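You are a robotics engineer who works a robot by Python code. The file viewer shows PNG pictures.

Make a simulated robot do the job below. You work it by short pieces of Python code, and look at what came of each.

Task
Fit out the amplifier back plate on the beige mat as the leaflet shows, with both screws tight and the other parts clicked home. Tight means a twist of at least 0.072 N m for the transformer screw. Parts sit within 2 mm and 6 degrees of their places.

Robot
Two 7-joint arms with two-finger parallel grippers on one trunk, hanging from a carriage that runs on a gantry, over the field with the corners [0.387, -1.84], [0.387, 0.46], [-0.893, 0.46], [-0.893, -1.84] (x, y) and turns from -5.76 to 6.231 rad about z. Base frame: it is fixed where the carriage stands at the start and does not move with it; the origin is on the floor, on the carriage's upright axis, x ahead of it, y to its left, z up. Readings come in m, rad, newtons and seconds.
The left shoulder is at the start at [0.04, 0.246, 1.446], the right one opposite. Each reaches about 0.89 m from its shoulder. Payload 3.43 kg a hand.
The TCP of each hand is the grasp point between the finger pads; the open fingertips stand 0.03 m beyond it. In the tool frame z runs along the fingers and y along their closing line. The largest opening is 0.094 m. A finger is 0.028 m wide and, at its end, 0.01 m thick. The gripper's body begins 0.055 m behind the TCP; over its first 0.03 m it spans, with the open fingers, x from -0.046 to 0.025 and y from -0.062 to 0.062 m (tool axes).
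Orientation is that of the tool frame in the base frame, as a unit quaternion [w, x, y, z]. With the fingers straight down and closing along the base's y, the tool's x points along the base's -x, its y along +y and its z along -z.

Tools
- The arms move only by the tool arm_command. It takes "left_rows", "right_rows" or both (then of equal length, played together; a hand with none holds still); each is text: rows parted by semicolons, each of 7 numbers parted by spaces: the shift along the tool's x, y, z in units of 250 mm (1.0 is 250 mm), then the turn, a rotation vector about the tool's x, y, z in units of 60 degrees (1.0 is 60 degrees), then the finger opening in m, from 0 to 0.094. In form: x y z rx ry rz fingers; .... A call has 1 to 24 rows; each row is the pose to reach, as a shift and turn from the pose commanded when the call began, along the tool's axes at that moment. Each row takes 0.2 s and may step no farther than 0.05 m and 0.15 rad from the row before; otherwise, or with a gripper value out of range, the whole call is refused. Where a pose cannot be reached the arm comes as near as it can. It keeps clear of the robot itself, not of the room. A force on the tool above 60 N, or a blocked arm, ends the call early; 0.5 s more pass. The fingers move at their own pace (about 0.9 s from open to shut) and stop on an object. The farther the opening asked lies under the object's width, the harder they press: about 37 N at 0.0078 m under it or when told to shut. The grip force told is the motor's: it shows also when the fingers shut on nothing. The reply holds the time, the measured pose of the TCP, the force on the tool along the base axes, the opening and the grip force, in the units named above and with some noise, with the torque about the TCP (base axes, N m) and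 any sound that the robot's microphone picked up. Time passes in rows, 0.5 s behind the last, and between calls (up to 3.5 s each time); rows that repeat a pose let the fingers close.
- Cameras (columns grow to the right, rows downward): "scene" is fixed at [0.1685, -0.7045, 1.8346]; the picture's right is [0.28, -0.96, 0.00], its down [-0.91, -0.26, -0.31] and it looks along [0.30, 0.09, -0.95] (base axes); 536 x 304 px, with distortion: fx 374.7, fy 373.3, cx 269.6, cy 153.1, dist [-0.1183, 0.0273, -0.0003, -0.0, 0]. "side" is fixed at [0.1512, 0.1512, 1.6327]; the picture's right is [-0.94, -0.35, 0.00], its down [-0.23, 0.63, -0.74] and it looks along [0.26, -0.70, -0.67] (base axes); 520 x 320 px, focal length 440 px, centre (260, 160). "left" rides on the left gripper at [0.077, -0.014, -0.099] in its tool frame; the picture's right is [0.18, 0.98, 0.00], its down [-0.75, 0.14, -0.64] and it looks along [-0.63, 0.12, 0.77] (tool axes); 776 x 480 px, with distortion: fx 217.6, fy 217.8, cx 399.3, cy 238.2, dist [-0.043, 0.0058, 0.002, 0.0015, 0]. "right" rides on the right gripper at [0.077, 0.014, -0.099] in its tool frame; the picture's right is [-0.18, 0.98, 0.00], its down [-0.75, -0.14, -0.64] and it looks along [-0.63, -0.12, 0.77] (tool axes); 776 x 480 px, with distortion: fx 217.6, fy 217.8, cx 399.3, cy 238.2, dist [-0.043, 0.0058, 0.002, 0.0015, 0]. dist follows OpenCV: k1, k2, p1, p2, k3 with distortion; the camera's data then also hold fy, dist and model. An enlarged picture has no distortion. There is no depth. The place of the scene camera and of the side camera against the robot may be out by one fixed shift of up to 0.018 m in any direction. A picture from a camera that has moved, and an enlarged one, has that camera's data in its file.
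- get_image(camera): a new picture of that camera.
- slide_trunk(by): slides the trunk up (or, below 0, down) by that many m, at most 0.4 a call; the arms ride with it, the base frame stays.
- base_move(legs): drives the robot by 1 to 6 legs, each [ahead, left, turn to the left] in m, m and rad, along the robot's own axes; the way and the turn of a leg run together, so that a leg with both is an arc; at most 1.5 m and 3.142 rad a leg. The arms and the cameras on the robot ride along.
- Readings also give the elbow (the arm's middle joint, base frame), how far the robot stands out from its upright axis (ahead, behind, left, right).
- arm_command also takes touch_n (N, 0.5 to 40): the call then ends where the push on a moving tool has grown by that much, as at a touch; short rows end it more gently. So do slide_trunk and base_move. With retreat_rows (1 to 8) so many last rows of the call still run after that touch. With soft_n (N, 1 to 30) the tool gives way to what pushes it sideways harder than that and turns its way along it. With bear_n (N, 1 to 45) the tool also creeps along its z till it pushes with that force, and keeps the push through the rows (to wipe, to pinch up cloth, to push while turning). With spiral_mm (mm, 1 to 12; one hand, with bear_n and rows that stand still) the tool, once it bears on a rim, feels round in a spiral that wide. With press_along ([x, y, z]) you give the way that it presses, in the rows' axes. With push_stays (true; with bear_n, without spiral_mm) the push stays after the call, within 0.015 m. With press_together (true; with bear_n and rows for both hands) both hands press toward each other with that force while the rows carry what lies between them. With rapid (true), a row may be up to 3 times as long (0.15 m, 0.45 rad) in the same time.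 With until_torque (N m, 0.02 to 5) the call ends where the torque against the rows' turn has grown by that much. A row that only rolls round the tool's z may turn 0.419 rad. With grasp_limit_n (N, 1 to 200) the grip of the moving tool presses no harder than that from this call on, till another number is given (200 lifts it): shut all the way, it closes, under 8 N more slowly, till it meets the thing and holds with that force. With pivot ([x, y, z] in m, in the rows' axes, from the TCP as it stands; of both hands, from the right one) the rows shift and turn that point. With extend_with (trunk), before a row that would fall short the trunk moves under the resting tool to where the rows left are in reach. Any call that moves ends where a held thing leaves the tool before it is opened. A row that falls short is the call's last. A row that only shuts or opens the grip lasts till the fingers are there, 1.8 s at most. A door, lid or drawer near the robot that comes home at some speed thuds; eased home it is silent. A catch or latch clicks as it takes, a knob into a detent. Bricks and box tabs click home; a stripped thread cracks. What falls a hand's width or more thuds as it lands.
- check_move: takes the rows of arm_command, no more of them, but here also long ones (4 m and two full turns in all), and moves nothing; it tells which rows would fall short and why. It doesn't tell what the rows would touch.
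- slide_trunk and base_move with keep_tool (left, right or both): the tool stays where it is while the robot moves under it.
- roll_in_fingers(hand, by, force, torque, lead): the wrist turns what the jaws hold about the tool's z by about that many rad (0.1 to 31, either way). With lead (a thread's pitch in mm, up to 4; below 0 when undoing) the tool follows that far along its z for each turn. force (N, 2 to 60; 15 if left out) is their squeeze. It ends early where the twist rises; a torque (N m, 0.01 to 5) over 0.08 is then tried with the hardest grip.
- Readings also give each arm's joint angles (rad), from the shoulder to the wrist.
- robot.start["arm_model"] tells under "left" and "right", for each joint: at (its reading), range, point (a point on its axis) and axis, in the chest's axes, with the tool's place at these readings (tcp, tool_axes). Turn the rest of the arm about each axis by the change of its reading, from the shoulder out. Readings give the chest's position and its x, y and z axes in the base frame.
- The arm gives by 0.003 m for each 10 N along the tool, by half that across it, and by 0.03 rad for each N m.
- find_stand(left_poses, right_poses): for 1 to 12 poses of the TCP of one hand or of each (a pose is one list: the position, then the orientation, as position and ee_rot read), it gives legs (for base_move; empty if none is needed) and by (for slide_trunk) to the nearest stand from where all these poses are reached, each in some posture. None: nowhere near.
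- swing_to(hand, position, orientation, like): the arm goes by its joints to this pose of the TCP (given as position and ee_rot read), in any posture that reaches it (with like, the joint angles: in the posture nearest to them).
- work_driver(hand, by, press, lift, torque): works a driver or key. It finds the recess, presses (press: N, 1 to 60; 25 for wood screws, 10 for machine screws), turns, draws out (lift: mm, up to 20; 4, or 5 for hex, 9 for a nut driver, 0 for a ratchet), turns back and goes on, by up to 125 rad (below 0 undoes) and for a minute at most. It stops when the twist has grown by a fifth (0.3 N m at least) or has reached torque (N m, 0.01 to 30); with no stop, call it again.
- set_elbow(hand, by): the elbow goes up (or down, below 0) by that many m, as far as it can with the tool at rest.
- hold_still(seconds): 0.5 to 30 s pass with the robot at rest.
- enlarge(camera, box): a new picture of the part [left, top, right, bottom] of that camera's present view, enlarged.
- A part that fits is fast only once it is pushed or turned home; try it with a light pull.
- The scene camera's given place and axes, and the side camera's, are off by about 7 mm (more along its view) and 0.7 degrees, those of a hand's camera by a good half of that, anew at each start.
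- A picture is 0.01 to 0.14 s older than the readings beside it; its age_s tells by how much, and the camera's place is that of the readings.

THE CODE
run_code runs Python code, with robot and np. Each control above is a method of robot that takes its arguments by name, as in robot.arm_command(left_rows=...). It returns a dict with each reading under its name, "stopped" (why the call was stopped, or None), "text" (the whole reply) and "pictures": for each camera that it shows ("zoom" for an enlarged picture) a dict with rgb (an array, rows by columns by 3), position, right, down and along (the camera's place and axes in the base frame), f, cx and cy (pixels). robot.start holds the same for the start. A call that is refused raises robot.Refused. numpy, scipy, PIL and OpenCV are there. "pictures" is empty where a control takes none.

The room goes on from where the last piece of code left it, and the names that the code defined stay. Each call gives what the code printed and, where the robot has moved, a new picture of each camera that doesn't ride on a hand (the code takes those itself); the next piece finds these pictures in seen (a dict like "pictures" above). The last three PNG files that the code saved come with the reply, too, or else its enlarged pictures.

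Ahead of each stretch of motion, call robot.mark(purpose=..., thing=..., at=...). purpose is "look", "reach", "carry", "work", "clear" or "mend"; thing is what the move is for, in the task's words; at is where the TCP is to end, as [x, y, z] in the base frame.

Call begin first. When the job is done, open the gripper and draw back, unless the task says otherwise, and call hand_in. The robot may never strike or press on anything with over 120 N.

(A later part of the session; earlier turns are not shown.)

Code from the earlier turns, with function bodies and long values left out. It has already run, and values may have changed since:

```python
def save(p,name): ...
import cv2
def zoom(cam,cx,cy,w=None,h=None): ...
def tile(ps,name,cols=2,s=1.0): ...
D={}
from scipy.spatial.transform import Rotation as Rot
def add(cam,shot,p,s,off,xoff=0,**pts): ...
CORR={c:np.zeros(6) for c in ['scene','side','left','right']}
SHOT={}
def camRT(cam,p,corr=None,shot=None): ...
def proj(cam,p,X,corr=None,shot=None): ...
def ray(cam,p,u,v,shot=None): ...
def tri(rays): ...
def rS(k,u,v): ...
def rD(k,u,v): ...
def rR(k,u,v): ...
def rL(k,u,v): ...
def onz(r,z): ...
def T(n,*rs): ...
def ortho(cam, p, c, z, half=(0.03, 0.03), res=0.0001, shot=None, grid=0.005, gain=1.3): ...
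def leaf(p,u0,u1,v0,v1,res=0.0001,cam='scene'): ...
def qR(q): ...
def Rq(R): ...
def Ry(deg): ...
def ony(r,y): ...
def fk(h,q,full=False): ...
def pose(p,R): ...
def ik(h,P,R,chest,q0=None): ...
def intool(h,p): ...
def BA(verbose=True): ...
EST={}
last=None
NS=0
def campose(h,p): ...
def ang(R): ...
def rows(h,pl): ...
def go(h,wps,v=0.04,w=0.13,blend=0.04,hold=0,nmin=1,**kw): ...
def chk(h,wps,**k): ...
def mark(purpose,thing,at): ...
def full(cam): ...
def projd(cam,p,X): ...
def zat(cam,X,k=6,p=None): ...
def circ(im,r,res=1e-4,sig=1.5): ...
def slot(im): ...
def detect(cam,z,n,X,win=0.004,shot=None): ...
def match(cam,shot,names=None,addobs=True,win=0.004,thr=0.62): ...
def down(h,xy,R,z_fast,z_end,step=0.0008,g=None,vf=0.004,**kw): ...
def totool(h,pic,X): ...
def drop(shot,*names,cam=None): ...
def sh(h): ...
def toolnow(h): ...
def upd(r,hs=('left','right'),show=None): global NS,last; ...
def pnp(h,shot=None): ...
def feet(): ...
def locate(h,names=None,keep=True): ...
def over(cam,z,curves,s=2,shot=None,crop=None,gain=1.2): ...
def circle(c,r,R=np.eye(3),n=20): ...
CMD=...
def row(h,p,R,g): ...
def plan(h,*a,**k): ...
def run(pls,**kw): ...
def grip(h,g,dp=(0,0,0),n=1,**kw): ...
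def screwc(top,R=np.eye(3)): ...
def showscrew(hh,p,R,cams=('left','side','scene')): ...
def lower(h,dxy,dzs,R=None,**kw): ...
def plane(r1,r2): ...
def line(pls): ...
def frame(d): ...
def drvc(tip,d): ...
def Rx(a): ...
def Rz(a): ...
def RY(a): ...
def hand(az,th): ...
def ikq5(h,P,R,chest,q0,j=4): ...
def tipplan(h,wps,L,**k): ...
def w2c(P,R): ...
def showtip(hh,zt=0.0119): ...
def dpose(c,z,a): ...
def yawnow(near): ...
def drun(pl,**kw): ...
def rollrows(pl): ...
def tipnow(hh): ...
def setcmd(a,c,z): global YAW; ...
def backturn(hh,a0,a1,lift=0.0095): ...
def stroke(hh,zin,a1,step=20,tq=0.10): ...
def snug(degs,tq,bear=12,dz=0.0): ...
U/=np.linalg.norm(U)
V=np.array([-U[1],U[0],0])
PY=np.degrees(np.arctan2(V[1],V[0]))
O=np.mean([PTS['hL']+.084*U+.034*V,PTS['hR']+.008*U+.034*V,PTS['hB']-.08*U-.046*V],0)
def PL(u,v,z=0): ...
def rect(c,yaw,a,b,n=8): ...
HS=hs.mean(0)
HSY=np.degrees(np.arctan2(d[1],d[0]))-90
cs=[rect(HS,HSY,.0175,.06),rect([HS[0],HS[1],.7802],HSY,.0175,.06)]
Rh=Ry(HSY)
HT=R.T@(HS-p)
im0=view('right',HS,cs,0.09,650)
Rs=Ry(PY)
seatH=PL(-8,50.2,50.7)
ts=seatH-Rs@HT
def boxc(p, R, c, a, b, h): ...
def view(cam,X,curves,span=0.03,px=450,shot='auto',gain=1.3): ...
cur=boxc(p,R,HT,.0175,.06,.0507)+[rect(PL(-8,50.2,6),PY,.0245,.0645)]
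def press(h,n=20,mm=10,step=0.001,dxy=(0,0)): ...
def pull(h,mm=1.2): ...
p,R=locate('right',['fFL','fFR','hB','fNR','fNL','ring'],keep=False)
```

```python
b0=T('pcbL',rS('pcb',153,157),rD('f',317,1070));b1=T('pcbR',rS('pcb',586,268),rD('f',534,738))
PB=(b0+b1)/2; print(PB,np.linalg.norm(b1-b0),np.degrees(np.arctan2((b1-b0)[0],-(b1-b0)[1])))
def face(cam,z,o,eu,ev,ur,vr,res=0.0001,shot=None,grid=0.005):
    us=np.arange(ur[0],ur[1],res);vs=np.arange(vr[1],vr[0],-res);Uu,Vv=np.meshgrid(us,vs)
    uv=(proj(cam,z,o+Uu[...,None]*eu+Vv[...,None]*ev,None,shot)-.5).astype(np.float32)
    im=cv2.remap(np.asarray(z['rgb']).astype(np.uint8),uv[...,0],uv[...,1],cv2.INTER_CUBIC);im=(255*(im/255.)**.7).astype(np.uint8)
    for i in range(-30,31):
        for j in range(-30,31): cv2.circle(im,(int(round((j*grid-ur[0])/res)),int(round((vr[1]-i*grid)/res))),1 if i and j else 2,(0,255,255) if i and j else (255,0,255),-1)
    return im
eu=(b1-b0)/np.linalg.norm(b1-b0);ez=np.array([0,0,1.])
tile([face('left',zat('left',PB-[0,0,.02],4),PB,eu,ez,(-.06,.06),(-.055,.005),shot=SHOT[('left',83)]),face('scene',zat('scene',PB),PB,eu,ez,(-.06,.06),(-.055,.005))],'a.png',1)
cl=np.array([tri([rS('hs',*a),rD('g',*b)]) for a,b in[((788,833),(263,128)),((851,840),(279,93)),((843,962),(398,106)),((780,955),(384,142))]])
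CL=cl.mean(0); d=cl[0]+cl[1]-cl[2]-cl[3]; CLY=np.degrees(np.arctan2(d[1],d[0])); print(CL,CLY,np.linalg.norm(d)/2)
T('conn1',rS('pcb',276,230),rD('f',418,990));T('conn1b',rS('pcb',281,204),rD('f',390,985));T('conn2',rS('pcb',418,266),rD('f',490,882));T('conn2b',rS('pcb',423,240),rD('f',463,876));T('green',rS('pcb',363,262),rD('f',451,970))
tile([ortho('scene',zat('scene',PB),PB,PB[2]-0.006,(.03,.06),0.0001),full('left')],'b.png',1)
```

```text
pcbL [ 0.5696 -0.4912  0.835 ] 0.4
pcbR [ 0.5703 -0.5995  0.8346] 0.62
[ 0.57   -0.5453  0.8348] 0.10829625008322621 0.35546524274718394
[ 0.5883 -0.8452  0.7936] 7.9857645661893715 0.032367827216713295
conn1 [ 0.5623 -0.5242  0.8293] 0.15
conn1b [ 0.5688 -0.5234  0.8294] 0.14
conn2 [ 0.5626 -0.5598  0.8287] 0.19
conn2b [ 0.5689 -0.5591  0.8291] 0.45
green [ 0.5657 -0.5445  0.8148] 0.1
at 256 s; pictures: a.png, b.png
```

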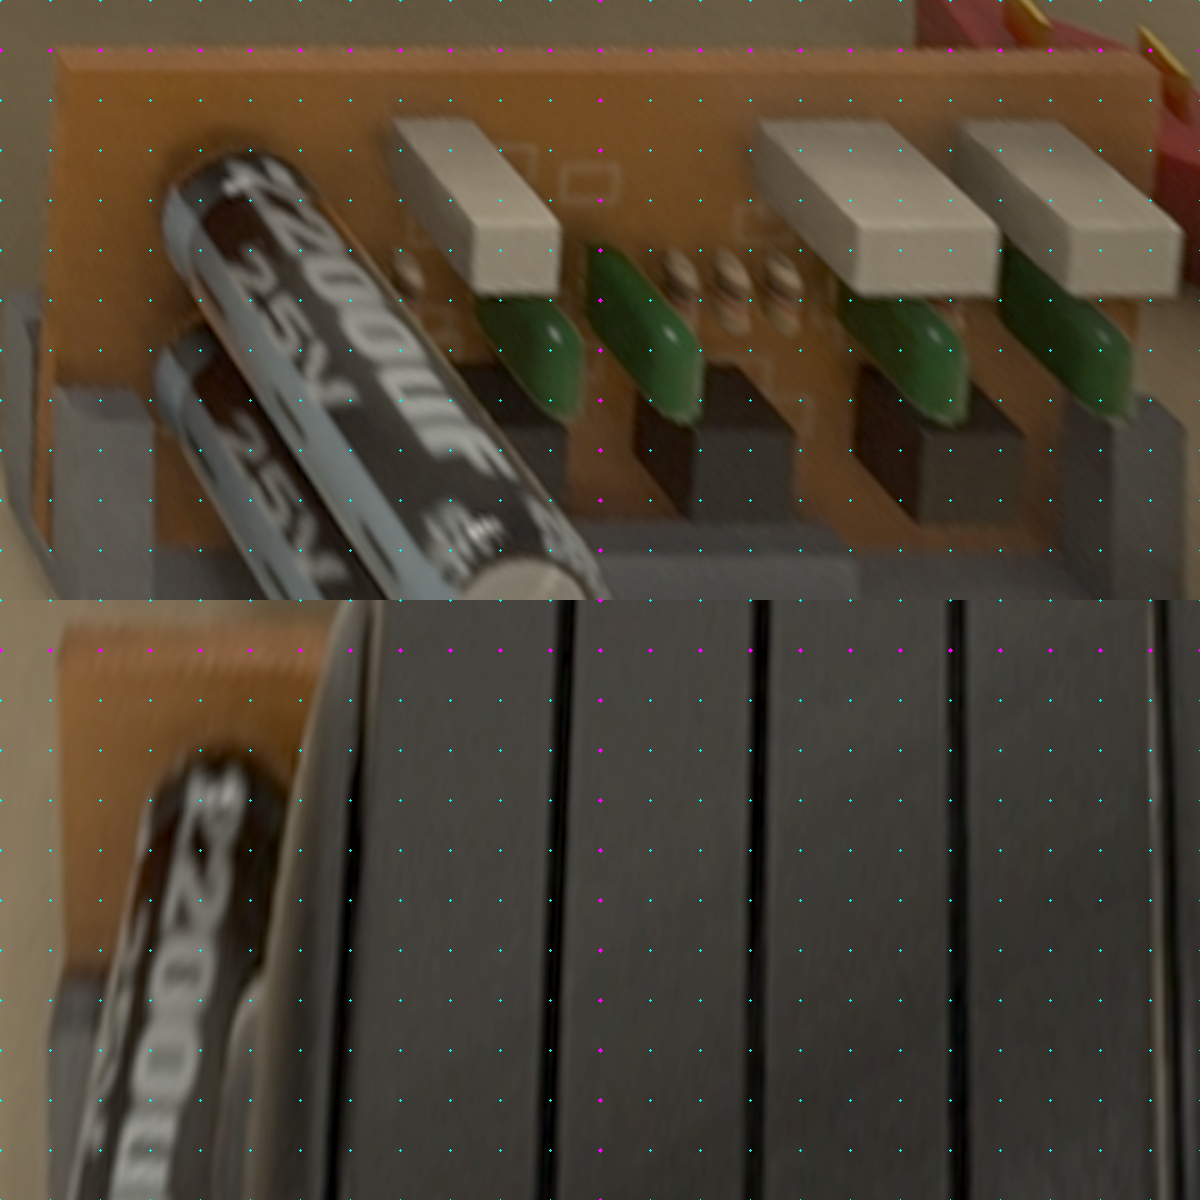

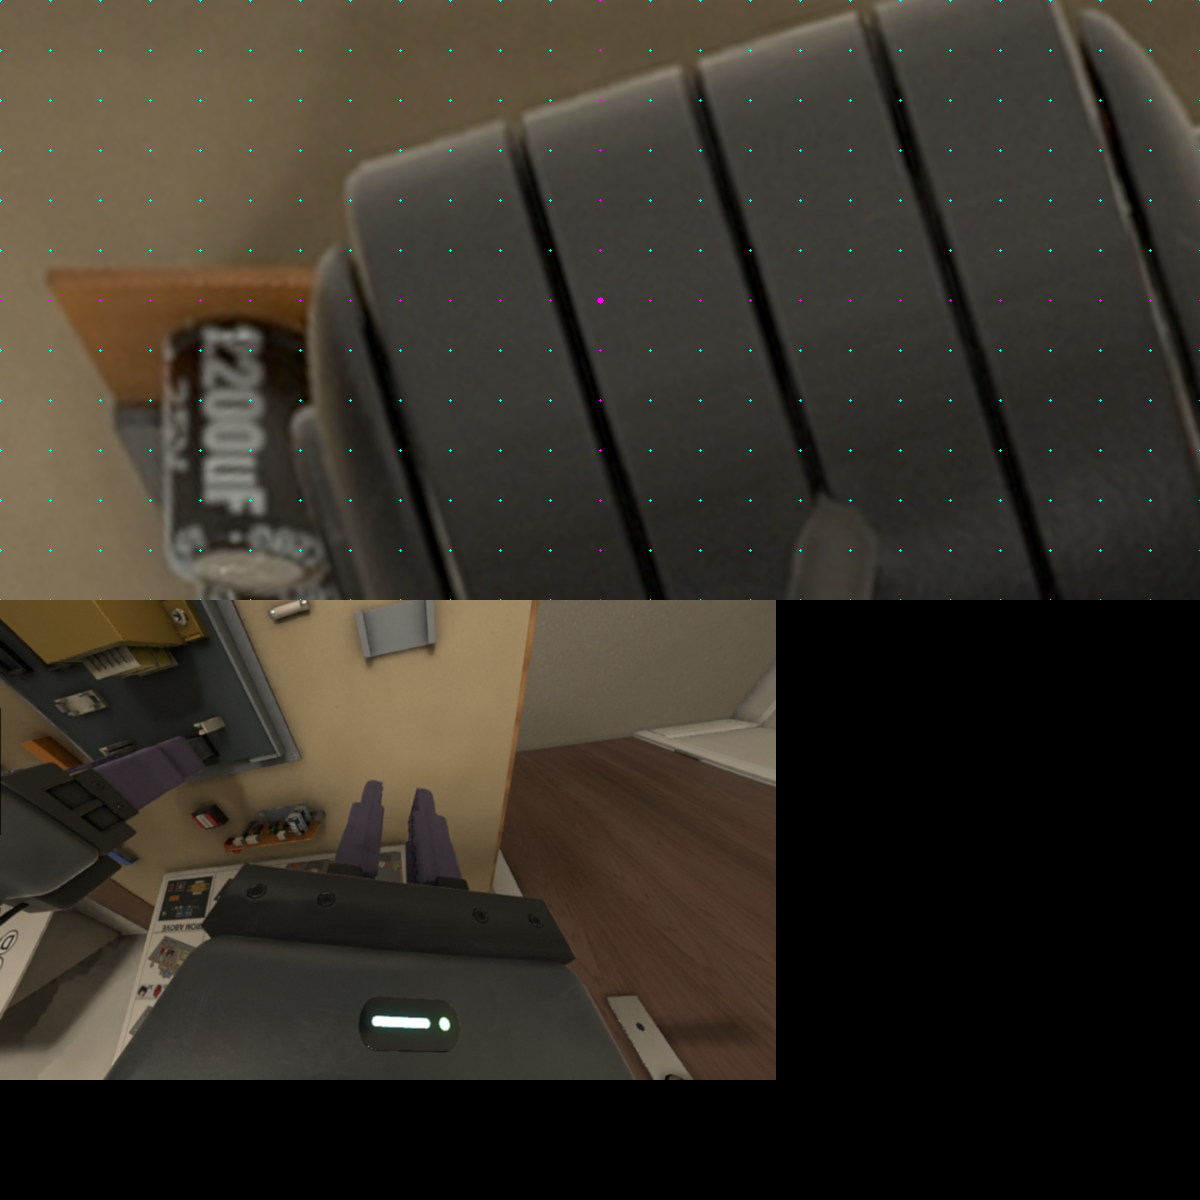

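```python
PBc=np.array([0.5700,-0.5460,0.8346]); Rb=Ry(90.2); tb=PBc+[0,0,0.0252]
p,R=CMD['right']
wp=[(p+[0,0,0.034],None,None),(tb+[-0.02,-0.01,0.03],Rb,0.016),(tb+[0,0,0.012],None,None)]
chk('right',wp+[(tb,None,None),(tb+[0,0,0.08],None,None),(PL(-8,34,145),None,None),(PL(-8,34,80),None,None)])
mark('clear','heat sink',p+[0,0,0.034])
grip('right',0.074,(0,0,-0.0008),n=2)
mark('reach','circuit board',tb)
go('right',wp,blend=0.012,v=0.03)
lower('right',(0,0),[0.004,0.008,0.0105,0.012,0.012],touch_n=3)
def boardc(c,yaw):
    e=Rz(yaw)@np.array([0,-1.,0]);t=np.linspace(-1,1,23)[:,None]
    return [np.vstack([c+e*.055*t,c+e*.055*t-[0,0,.05],c+e*.055+[0,0,.025]*(t-1),c-e*.055+[0,0,.025]*(t-1)])]
p,R=locate('right',['fFL','fFR','hB'],keep=False);print(R.T@(PBc-p))
locate('left',['fFL','fFR','hB'],keep=False)
tile([view('right',PBc,boardc(PBc,.2),0.11,650),view('left',PBc,boardc(PBc,.2),0.12,650)],'a.png',2)
```

```text
21 every row is in reach
right est [ 0.4645 -0.5971  0.8562] [ 0.19 -0.26 -0.01] tcp [-0.6  0.2  0.9] cam [ 0.6 -0.2 -0.1] fk [ 0.3 -1.7 -0.5]
   F [0.4, 0.6, 0.2]  T [-0.01, 0.02, 0.04] w 0.0742 0.0 q [0.096, -0.093, -0.667, 1.408, 0.386, -1.543, 0.298]
shot 86 t 257.5 chest [0.074, -0.6076, 1.4196] ["right joints allow a turn about the tool's z of: [0.873, -6.109]"] 
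   err right [-0.   0.3 -0.5] [-0.01  0.26  0.13]
right est [ 0.5692 -0.5455  0.8703] [90.29  0.02  0.02] tcp [-0.6  0.7 -0.2] cam [ 1.  -0.9 -0.7] fk [ 0.2 -1.6  0.2]
   F [0.4, -0.3, 0.0]  T [-0.01, 0.02, 0.03] w 0.016 0.0 q [0.56, -0.206, -0.562, 0.82, -0.672, -1.351, -0.319]
shot 87 t 261.8 chest [0.074, -0.6076, 1.4201] ["right joints allow a turn about the tool's z of: [0.698, -4.363]"] 
   err right [-0.8  0.5 -1.5] [ 0.02 -0.02  0.09]
right est [ 0.5694 -0.5464  0.8593] [90.24  0.06  0.09] tcp [0.2 0.2 0.3] cam [ 1.  -0.8 -0.1] fk [-0.2 -1.3 -0.2]
   F [0.4, -0.4, 0.1]  T [0.0, 0.0, -0.01] w 0.016 0.1 q [0.572, -0.206, -0.585, 0.773, -0.644, -1.307, -0.333]
shot 88 t 263.1 chest [0.074, -0.6076, 1.4201] ["right joints allow a turn about the tool's z of: [0.698, -4.363]"] 
   err right [-0.6 -0.4 -0.5] [ 0.09 -0.06  0.04]
fFL 0.9 [ 1.8 -0.9] | 
pnp right [ 1.4  0.4 -0.4 -0.3  1.   0.2] {'fFL': 0.1}
tool [ 0.5689 -0.5468  0.8598] [90.19  0.14  0.06] est [ 0.5694 -0.5464  0.8593]
[-0.0008 -0.001   0.0252]
fFL 0.94 [-1.3 -0.4] | fFR 0.9 [-1.5  1. ] | hB 0.83 [ 4.  -2.7] | 
pnp left [ 2.1  2.1 -2.6 -0.6 -0.2  1.3] {'fFL': 0.6, 'fFR': 8.5, 'hB': 26.8}
tool [ 0.509  -0.3841  0.9181] [-19.95   0.06  -0.25] est [ 0.5094 -0.3859  0.9153]
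at 263 s; pictures: scene, side, a.png
```

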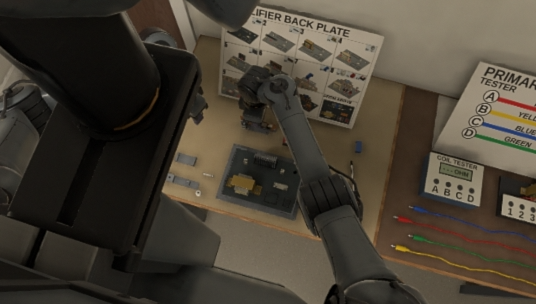

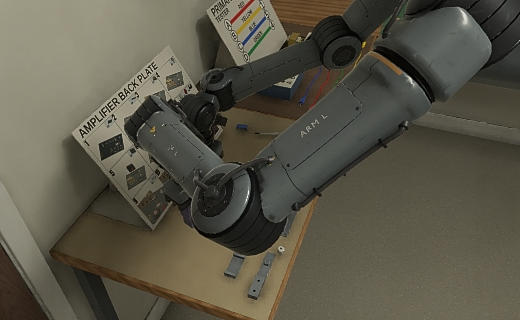

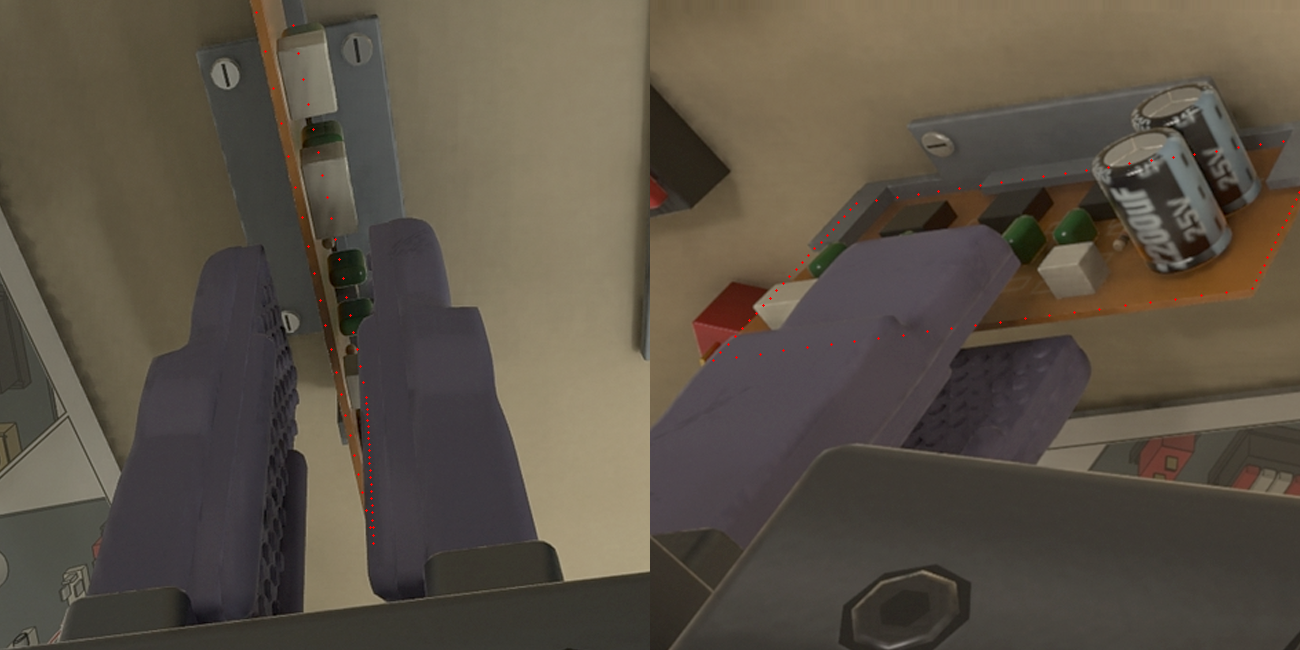

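```python
FIX={}
def fixcam(h): FIX[h]=camRT(h,full(h),None,sh(h))
def usefix(h):
    p=full(h); R0,t0=camRT(h,p,np.zeros(6)); R,t=FIX[h]
    SHOT[(h,NS)]=np.concatenate([R0.T@(t-t0),Rot.from_matrix(R0.T@R).as_rotvec()])-CORR[h]
locate('left',['fFL','fFR'],keep=False);fixcam('left')
grip('right',0.0,(0.0007,0.0002,0),n=4,grasp_limit_n=30)
usefix('left')
p,R=locate('right',['fFL','fFR'],keep=False);BT=R.T@(PBc-p);print(BT)
tile([view('right',PBc,boardc(PBc,.2),0.13,650),view('left',PBc-[0,0,.015],boardc(PBc,.2),0.14,650)],'a.png',2)
```

```text
fFL 0.94 [-1.3 -0.4] | fFR 0.9 [-1.5  1. ] | 
pnp left [ 1.2  1.  -0.2 -0.9 -0.3 -0.9] {'fFL': 0.2, 'fFR': 0.2}
tool [ 0.5096 -0.3852  0.9156] [-19.86   0.07  -0.35] est [ 0.5094 -0.3859  0.9153]
right est [ 0.5697 -0.546   0.8592] [89.79 -0.43 -0.02] tcp [ 0.2 -0.2  0.2] cam [ 1.   0.1 -0.5] fk [-0.3 -1.4  0. ]
   F [-1.5, -0.2, 1.9] [-2.48, -0.37, 2.47] T [0.03, 0.17, -0.17] w 0.0075 28.1 q [0.579, -0.213, -0.576, 0.757, -0.641, -1.311, -0.335]
shot 89 t 264.4 chest [0.0738, -0.6076, 1.4201] ["right joints allow a turn about the tool's z of: [0.698, -4.363]"] 
   err right [-1.  -0.2 -0.6] [-0.02  0.43 -0.41]
fFL 0.9 [1.7 0.3] | 
pnp right [ 1.3 -0.4 -0.5  0.3  1.  -0. ] {'fFL': 0.1}
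tool [ 0.5692 -0.5462  0.8588] [89.74 -0.5  -0.01] est [ 0.5697 -0.546   0.8592]
[-0.0002 -0.001   0.0242]
at 264 s; pictures: scene, side, a.png
```

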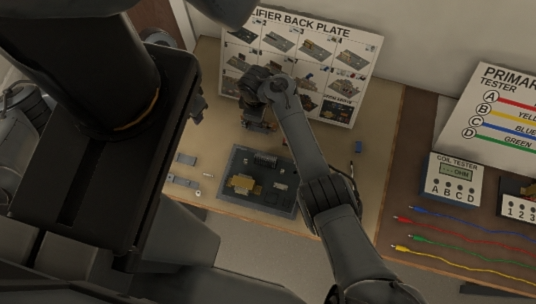

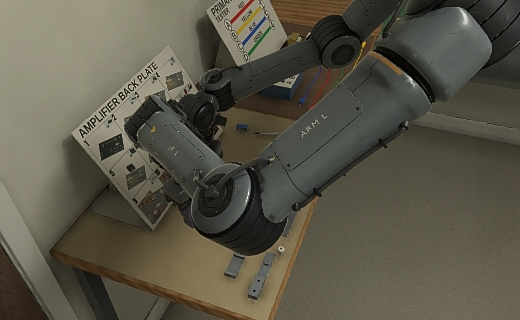

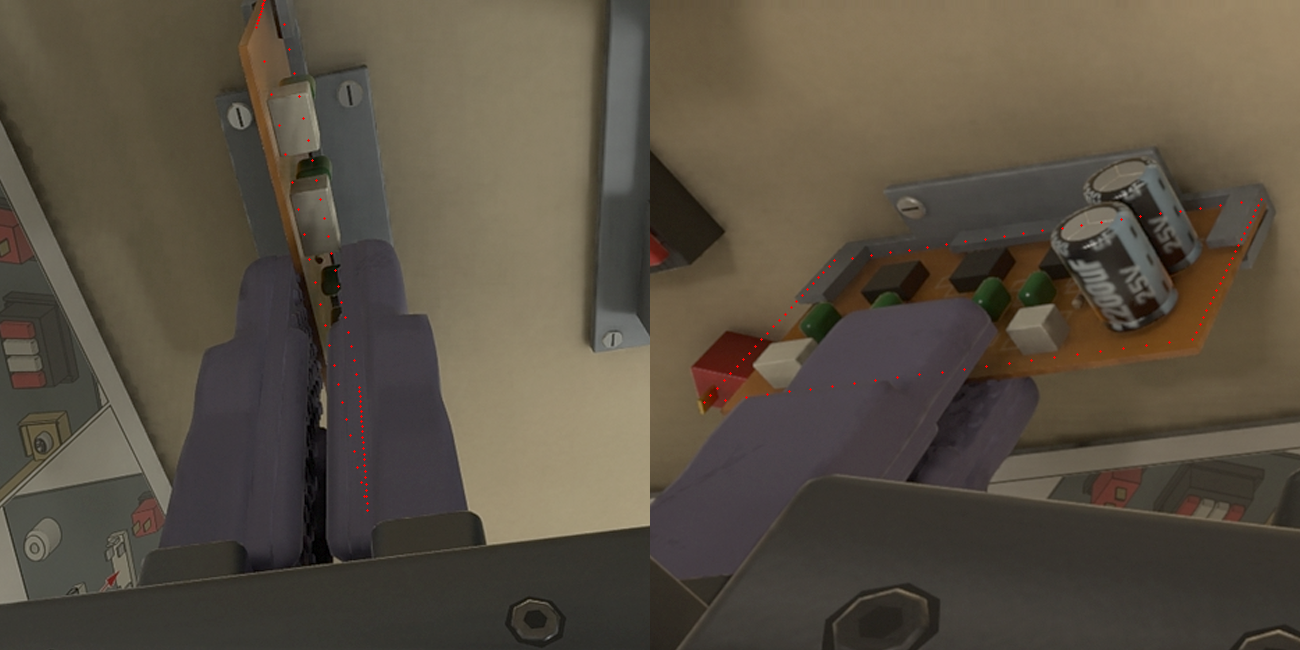

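```python
mark('mend','circuit board',tb+[0,0,0.0013])
p,R=CMD['right']; p2=p+[-0.0002,0,0.0013]
run({'right':[(p,R,0.014),(p2,R,0.014),(p2,R,0.014)]+[(p2,R,0.0)]*4})
usefix('left')
p,R=locate('right',['fFL','fFR'],keep=False);BT=R.T@(PBc-p);print(BT)
tile([view('right',PBc,boardc(PBc,.2),0.15,650),view('left',PBc-[0,0,.015],boardc(PBc,.2),0.14,650)],'a.png',2)
```

```text
right est [ 0.5702 -0.5454  0.861 ] [90.18  0.12  0.09] tcp [-0.7  0.8  0.4] cam [-0.3 -0.1 -0.5] fk [ 0.8 -1.8 -0.1]
   F [0.3, -0.2, -0.1] [0.11, 0.05, 0.0] T [-0.02, -0.04, -0.02] w 0.0007 19.7 q [0.576, -0.208, -0.583, 0.771, -0.642, -1.309, -0.335]
shot 90 t 266.8 chest [0.074, -0.6076, 1.4201] ["right joints allow a turn about the tool's z of: [0.698, -4.363]"] 
   err right [-0.3  0.4 -0.1] [ 0.09 -0.12 -0.02]
fFL 0.9 [-0.1 -0.6] | 
pnp right [-0.1  0.4  0.1 -0.3 -0.1  0.1] {'fFL': 0.0}
tool [ 0.5701 -0.5451  0.8607] [90.19  0.17  0.14] est [ 0.5702 -0.5454  0.861 ]
[0.001  0.0002 0.0261]
at 267 s; pictures: scene, side, a.png
```

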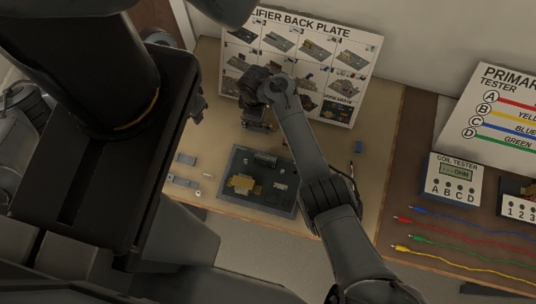

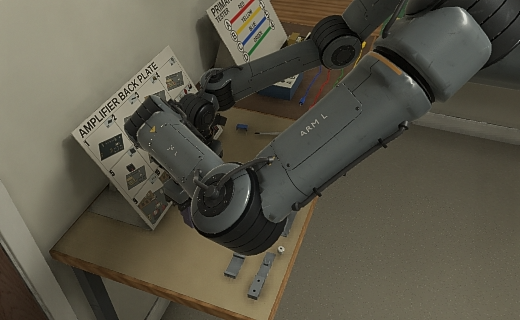

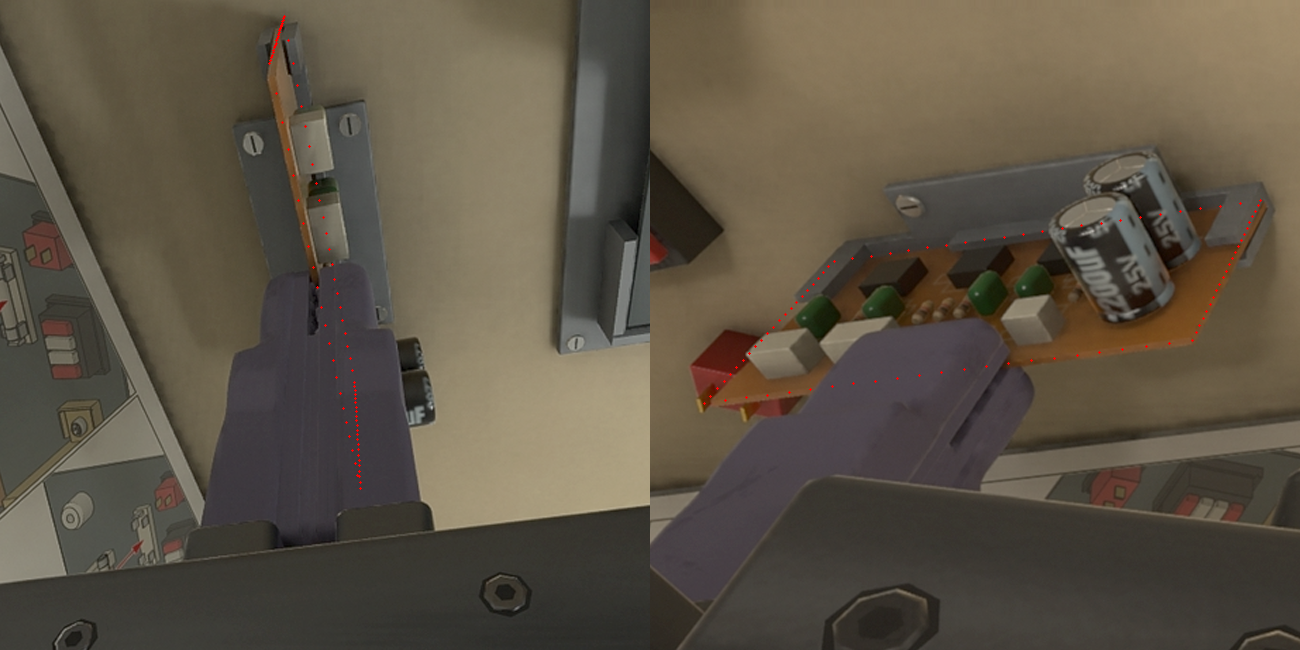

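```python
BT=np.array([0.0008,0,0.0261]); Rb2=Ry(90+PY); tb2=PL(-8,34,50.3)-Rb2@BT
mark('carry','circuit board',tb2+[0,0,0.007])
p,R=CMD['right']
pl=[(p+[0,0,dz],R,0.0) for dz in(0.004,0.012,0.024)]
c=CMD['right'];CMD['right']=pl[-1][:2]
pl+=plan('right',[(p+[0,0,0.078],None,None),(tb2+[-0.005,0,0.066],Rb2,None),(tb2+[-0.001,0,0.042],None,None),(tb2+[0,0,0.035],None,None)],blend=0.015,v=0.025);CMD['right']=c
run({'right':pl})
lower('right',(0,0),[0.003,0.005,0.005],touch_n=3)
def heldboard(p,R):
    t=np.linspace(-1,1,23)[:,None];e=np.array([1.,0,0]);ez=np.array([0,0,1.])
    return [p+np.vstack([BT+e*.055*t,BT+e*.055*t+ez*.05,BT+e*.055+ez*.025*(t+1),BT-e*.055+ez*.025*(t+1)])@R.T]
guides=[rect(PL(-8-57.5,34,25),PY,.008,.008,4),rect(PL(-8+57.5,34,25),PY,.008,.008,4)]
usefix('left')
p,R=locate('right',['fFL','fFR','hB','fNR','fNL','ring'],keep=False); print('off',(p+R@(BT+[0,0,.05])-PL(-8,34))*1e3)
tile([view('right',PL(47,34,27),heldboard(p,R)+guides,0.04,650),view('left',PL(-63,34,27),heldboard(p,R)+guides,0.04,650),view('scene',PL(-63,34,27),heldboard(p,R)+guides,0.05,650),view('left',PL(-20,34,45),heldboard(p,R)+guides,0.14,650)],'a.png',2)
```

```text
right est [ 0.4485 -0.5966  0.907 ] [90.2  -0.31  0.03] tcp [0.2 0.  0.4] cam [ 0.8 -1.1 -0.2] fk [-0.  -1.1 -0.2]
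   F [0.0, 1.4, -0.7]  T [-0.04, -0.06, 0.01] w 0.0007 19.2 q [1.159, 0.136, -1.84, 1.477, -1.208, -0.37, 1.339]
shot 91 t 271.8 chest [0.0737, -0.6067, 1.4186] ["right joints allow a turn about the tool's z of: [1.745, -4.712]"] 
   err right [-0.4 -0.1 -0.1] [0.03 0.31 0.13]
right est [ 0.4496 -0.5961  0.9023] [90.17 -0.28  0.02] tcp [-0.2  0.  -0.2] cam [ 0.8 -1.2 -0.6] fk [-0.1 -0.9  0.2]
   F [0.1, -0.3, 0.2]  T [-0.01, -0.01, -0.02] w 0.0007 19.5 q [1.152, 0.131, -1.843, 1.461, -1.199, -0.372, 1.328]
shot 92 t 272.6 chest [0.0738, -0.6068, 1.4186] ["right joints allow a turn about the tool's z of: [1.745, -4.712]"] 
   err right [0.7 0.4 0.1] [0.02 0.28 0.11]
fFL 0.42 X | fFR 0.82 [1.4 0.1] | hB 1.79 [ 1.  -0.3] | fNL 0.75 X | 
pnp right [ 0.5  0.4 -0.1  0.4 -1.6  6.1] {'fFR': 1.5, 'hB': 1.6}
tool [ 0.4501 -0.597   0.902 ] [89.79 -0.44 -0.  ] est [ 0.4496 -0.5961  0.9023]
off [ 0.6535 -0.4419 30.1558]
at 273 s; pictures: scene, side, a.png
```

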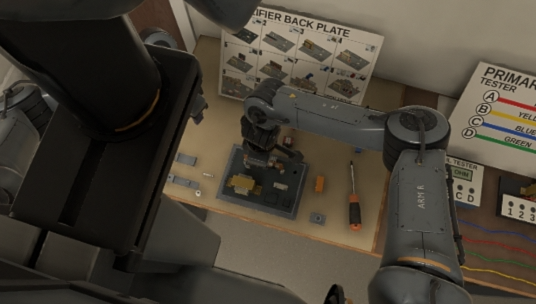

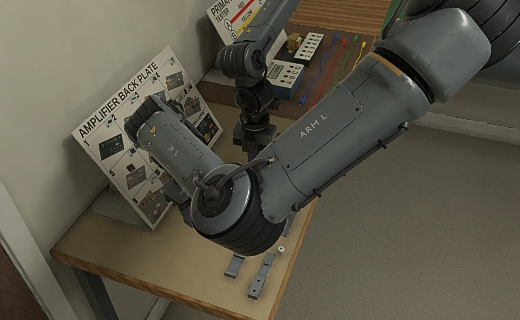

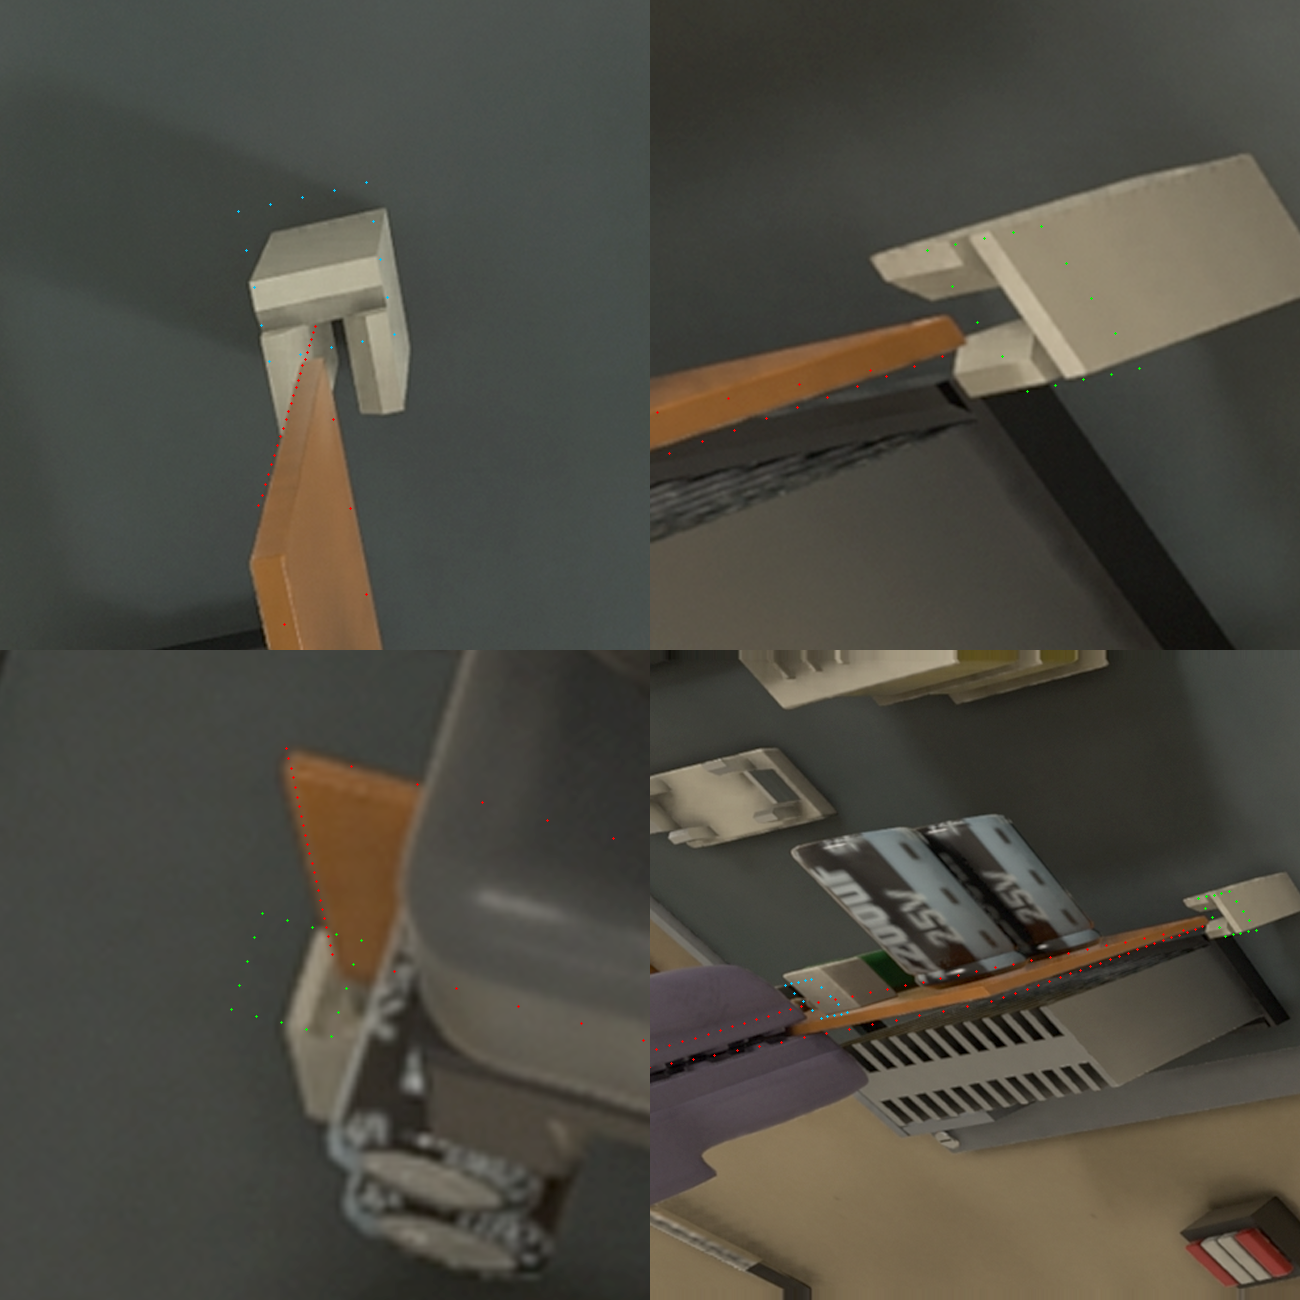

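```python
def vray(cam,X,span,px,u,v):
    z=zat(cam,X); R,t=camRT(cam,z); d=((np.asarray(X)-t)@R)[2]; need=span*z['f']/d; H=z['rgb'].shape[0]
    if need>H: z=zat(cam,X,k=max(1,6*H/need))
    s=px/(span*z['f']/d); u0,v0=proj(cam,z,X,None,sh(cam))*s
    return ray(cam,z,(int(u0)+(u%px)+.5-px/2)/s,(int(v0)+(v%px)+.5-px/2)/s,sh(cam))
def toP(X): d=(np.asarray(X)-O)*1e3; return np.round([d@U,d@V,d[2]],1)
XL=PL(-63,34,27);XR=PL(47,34,27)
print('board LB',toP(T('',vray('left',XL,.04,650,957,329),vray('scene',XL,.05,650,345,973))))
for n,uv in dict(wallF=(982,233),wallB=(1085,372),prF=(871,257),prB=(968,397),botF=(1250,153)).items(): print(n,toP(onz(vray('left',XL,.04,650,*uv),O[2]+(0.0245 if n!='botF' else 0.0002))))
for n,uv in dict(wallB=(249,282),wallF=(378,255),botB=(272,233),botF=(386,209),prF=(403,410)).items(): print(n,toP(onz(vray('right',XR,.04,650,*uv),O[2]+(0.0245 if n[:3]!='bot' else 0.0002))))
print('board RB',toP(onz(vray('right',XR,.04,650,321,358),O[2]+.0302)),'RT',toP(onz(vray('right',XR,.04,650,268,558),O[2]+.0802)))
print('board LT',toP(onz(vray('scene',XL,.05,650,286,757),O[2]+.0802)))
tile([full('right')],'a.png',1)
```

```text
[ 0.4491 -0.5437  0.8228] 0.29
board LB [-61.6  34.3  27. ]
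wallF [-65.2  29.7  24.5]
wallB [-65.5  37.7  24.5]
prF [-57.3  29.8  24.5]
prB [-57.1  37.8  24.5]
botF [-65.5  29.8   0.2]
wallB [49.8 38.3 24.5]
wallF [49.7 30.1 24.5]
botB [49.6 38.2  0.2]
botF [49.6 30.2  0.2]
prF [41.2 30.3 24.5]
board RB [45.8 34.4 30.2] RT [45.3 34.9 80.2]
board LT [-62.4  34.6  80.2]
at 273 s; pictures: a.png
```

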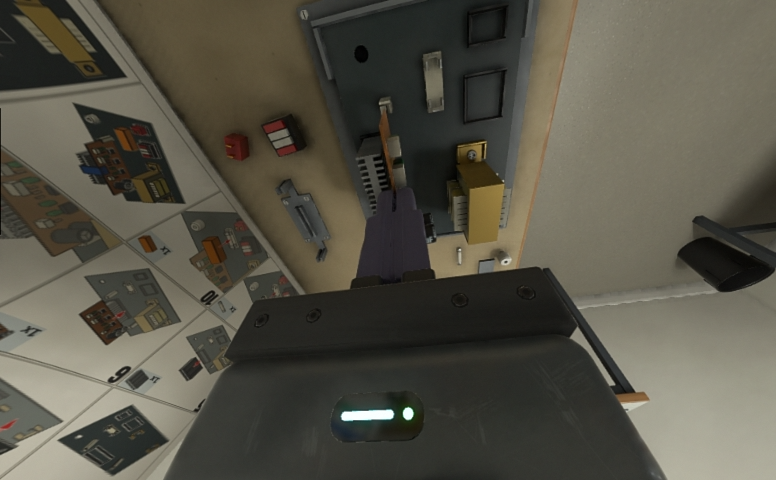

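```python
lower('right',(-0.0002,-0.0002),list(np.arange(0.0012,0.0265,0.0012)),touch_n=5)
usefix('left')
p,R=locate('right',['fFR','hB'],keep=False); print('top',toP(p+R@BT))
tile([view('right',PL(47,34,27),guides,0.05,650),view('left',PL(-50,34,27),heldboard(p,R),0.09,650)],'a.png',2)
```

```text
right est [ 0.4489 -0.5971  0.8783] [90.19 -0.25  0.03] tcp [-0.6 -0.8  0.5] cam [ 0.6 -1.1 -0.9] fk [-0.  -0.3  0.1]
   F [0.0, -0.7, 0.6]  T [-0.01, -0.01, -0.02] w 0.0007 20.1 q [1.114, 0.117, -1.866, 1.398, -1.148, -0.384, 1.278]
shot 93 t 277.7 chest [0.0738, -0.6068, 1.4186] ["right joints allow a turn about the tool's z of: [2.094, -4.712]", "stopped in row 22 (right hand): the force on the tool changed by as much as was asked; the commanded pose now lies on the row's line, as far along as the tool got"] 
   err right [ 0.2 -0.4  0. ] [0.03 0.25 0.13]
fFR 0.82 [ 1.1 -0.3] | hB 1.78 [ 0.7 -0.9] | 
pnp right [ 0.5  1.2 -0.1  0.3 -2.1  7.1] {'fFR': 1.4, 'hB': 1.7}
tool [ 0.4494 -0.5974  0.8782] [89.8  -0.44  0.02] est [ 0.4489 -0.5971  0.8783]
top [-7.2 34.3 56.3]
at 278 s; pictures: scene, side, a.png
```

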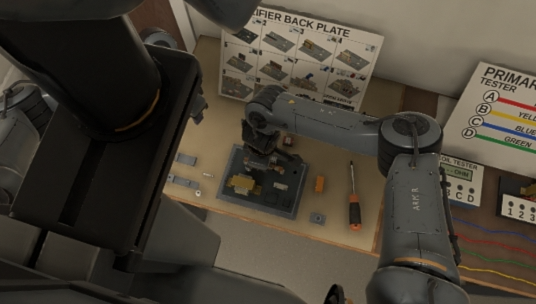

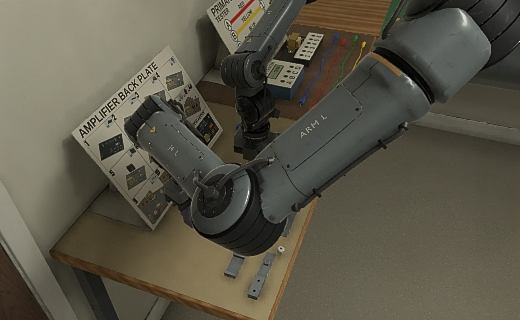

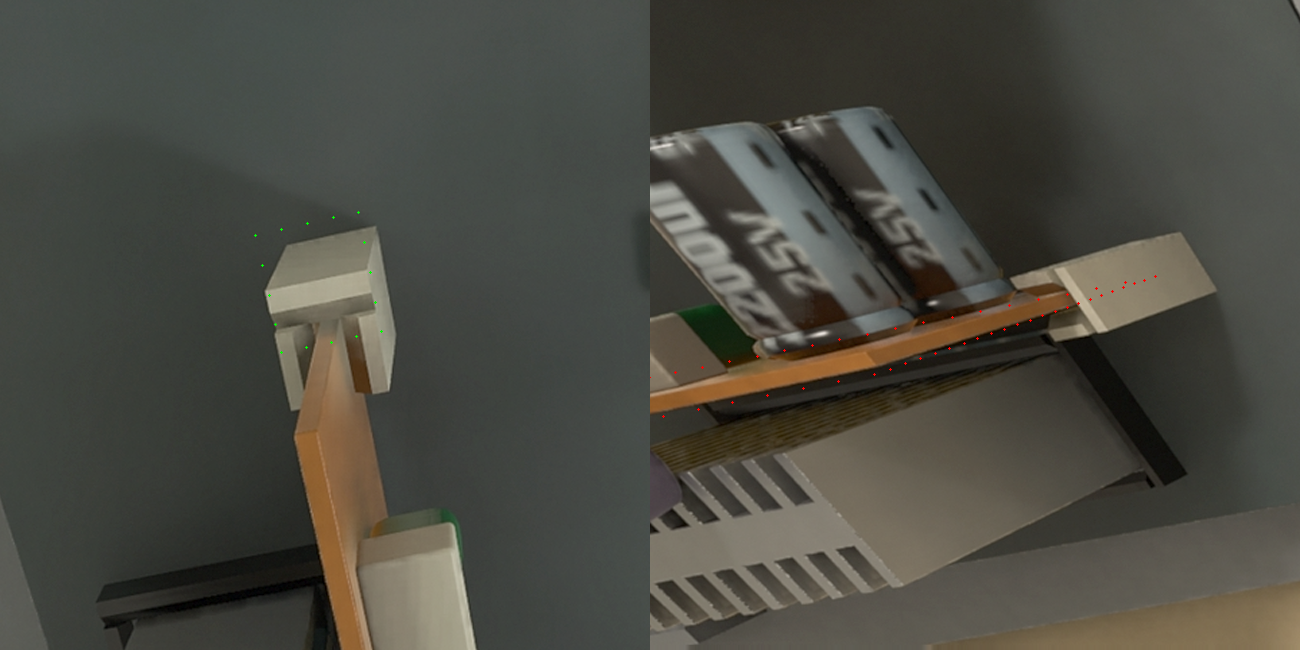

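```python
p,R=CMD['right']
mark('work','circuit board',p+[-0.011,0,-0.0005])
run({'right':[(p+[0,0,0.0008],R,0.014)]*2+[(p+[0,0,0.005],R,0.014),(p+[-0.002,0,0.008],R,0.014),(p+[-0.011,0,0.008],R,0.014)]})
lower('right',(0,0),[0.0015,0.003]+list(np.arange(0.004,0.0185,0.0009)),touch_n=22)
usefix('left')
p,R=locate('right',['fFR','hB'],keep=False); print('fingertip',toP(p+R@[0,-0.011,0.0302]))
bs=boardc(PL(-8,34,52),PY)
tile([view('right',PL(30,34,40),bs,0.08,650),view('left',PL(-35,34,40),bs,0.11,650)],'a.png',2)
```

```text
right est [ 0.4385 -0.5964  0.8855] [90.13 -0.22  0.03] tcp [-0.1 -0.9  0.5] cam [ 0.6 -0.6 -0.7] fk [-0.4 -0.2  0.1]
   F [0.6, 0.4, -0.4]  T [0.01, -0.02, -0.02] w 0.0138 0.0 q [1.115, 0.127, -1.857, 1.449, -1.171, -0.403, 1.318]
shot 94 t 279.3 chest [0.0737, -0.6068, 1.4186] ["right joints allow a turn about the tool's z of: [1.92, -4.712]"] 
   err right [ 0.8  0.4 -0.8] [0.03 0.22 0.07]
right est [ 0.4377 -0.5952  0.8781] [90.16  0.23  0.06] tcp [-0.7  0.3  0.2] cam [-0.1 -1.4 -0.5] fk [ 0.1 -0.2  0.3]
   F [0.7, 0.5, 2.0]  T [0.04, -0.03, 0.02] w 0.0138 0.0 q [1.101, 0.122, -1.862, 1.433, -1.155, -0.417, 1.304]
shot 95 t 283.1 chest [0.0739, -0.6067, 1.4185] ["right joints allow a turn about the tool's z of: [1.92, -4.712]", 'heard: snap', "stopped in row 17 (right hand): the force on the tool changed by as much as was asked; the commanded pose now lies on the row's line, as far along as the tool got"] 
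   err right [-0.   1.6  0. ] [ 0.06 -0.23  0.1 ]
fFR 0.82 [ 0.2 -0.2] | hB 1.71 [-0.4 -0.7] | 
pnp right [-0.5  0.8  0.3  0.  -2.5  6.3] {'fFR': 1.7, 'hB': 2.0}
tool [ 0.4385 -0.5959  0.8778] [89.74  0.08  0.1 ] est [ 0.4377 -0.5952  0.8781]
fingertip [-9.5 34.6 51.8]
at 283 s; pictures: scene, side, a.png
```

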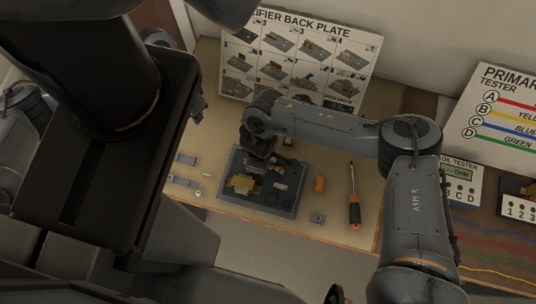

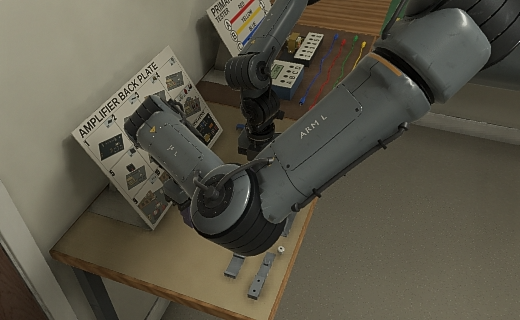

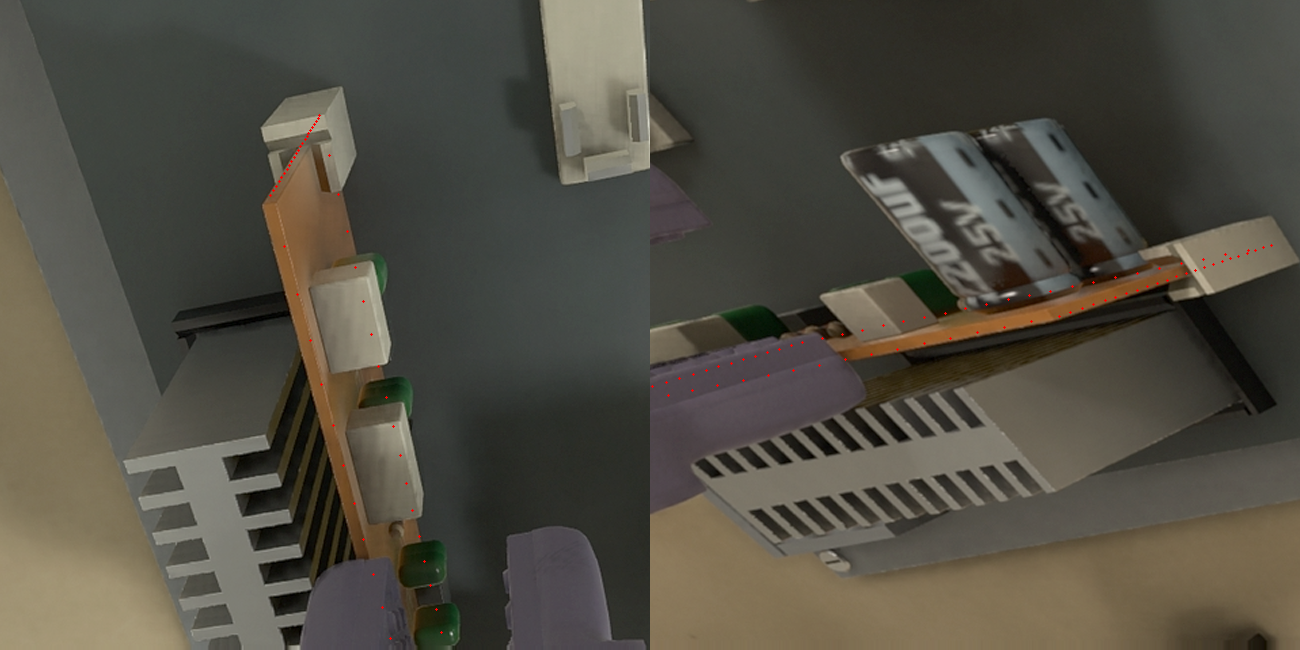

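```python
Rc=Ry(90+CLY); tc=np.array([CL[0],CL[1],0.7932+0.0302-0.0065])
p,R=CMD['right']
wp=[(p+[0,0,0.02],None,None),(tc+[-0.005,0.01,0.06],Rc,0.046),(tc+[0,0,0.008],None,None)]
pl=plan('right',wp+[(tc,None,None),(tc+[0,0,.08],None,None),(PL(-8,46,105),Ry(90),None),(PL(-8,46,78),None,None)],v=0.045)
t=robot.check_move(right_rows=rows('right',pl))['text'];print(len(pl),t); assert 'every row' in t
mark('reach','blue clip',tc)
go('right',wp,blend=0.02,v=0.035)
lower('right',(0,0),[0.004,0.008,0.008],touch_n=3)
usefix('left')
p,R=locate('right',['fFR','hB','ring','gFL'],keep=False); print(R.T@(CL-p))
cc=[rect(CL,CLY,.0324,.0155),rect([CL[0],CL[1],.7801],CLY,.0324,.0155)]
tile([view('right',CL-[0,0,.005],cc,0.06,650),view('left',PL(-8,46,52),[rect(PL(-8,50.2,52),PY,.0175,.06)]+bs,0.09,650),view('scene',PL(-8,46,52),[rect(PL(-8,50.2,52),PY,.0175,.06)]+bs,0.12,650),over('side',D['g'],cc,6,None,(CL,(650,650)))],'a.png',2)
```

```text
17 every row is in reach
right est [ 0.5888 -0.8463  0.8265] [97.83 -0.16  0.1 ] tcp [-0.6  0.5 -0.3] cam [-0.3 -0.9 -0.4] fk [ 0.2 -0.3  0.5]
   F [0.6, 0.5, -0.2]  T [0.03, -0.04, -0.03] w 0.0457 0.0 q [1.147, 0.438, -1.974, 1.018, -0.881, -0.042, 0.524]
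shot 96 t 285.8 chest [0.0738, -0.6068, 1.419] ["right joints allow a turn about the tool's z of: [5.76, -3.84]"] 
   err right [ 0.5 -1.1  1.6] [ 0.1   0.16 -0.16]
right est [ 0.5889 -0.8448  0.8173] [97.82 -0.12  0.18] tcp [-0.9 -1.   0.6] cam [ 1.3 -1.1 -0.1] fk [-0.2  0.7  0. ]
   F [-0.2, -0.4, 0.2]  T [0.03, 0.03, 0.01] w 0.0457 0.0 q [1.127, 0.415, -1.976, 0.976, -0.867, -0.033, 0.513]
shot 97 t 286.6 chest [0.0737, -0.6068, 1.419] ["right joints allow a turn about the tool's z of: [5.76, -3.84]"] 
   err right [0.7 0.4 0.4] [ 0.18  0.12 -0.17]
fFR 0.35 X | hB 0.1 X | ring 2.26 [ 1.3 -1.3] | gFL 0.94 [ 1.3 -1.4] | 
pnp right [ 0.2  0.6 -0.  -0.6  0.2  0.4] {'ring': 0.2, 'gFL': 0.2}
tool [ 0.59   -0.8453  0.8177] [97.74 -0.15  0.17] est [ 0.5889 -0.8448  0.8173]
[-0.0002  0.0017  0.0241]
at 287 s; pictures: scene, side, a.png
```

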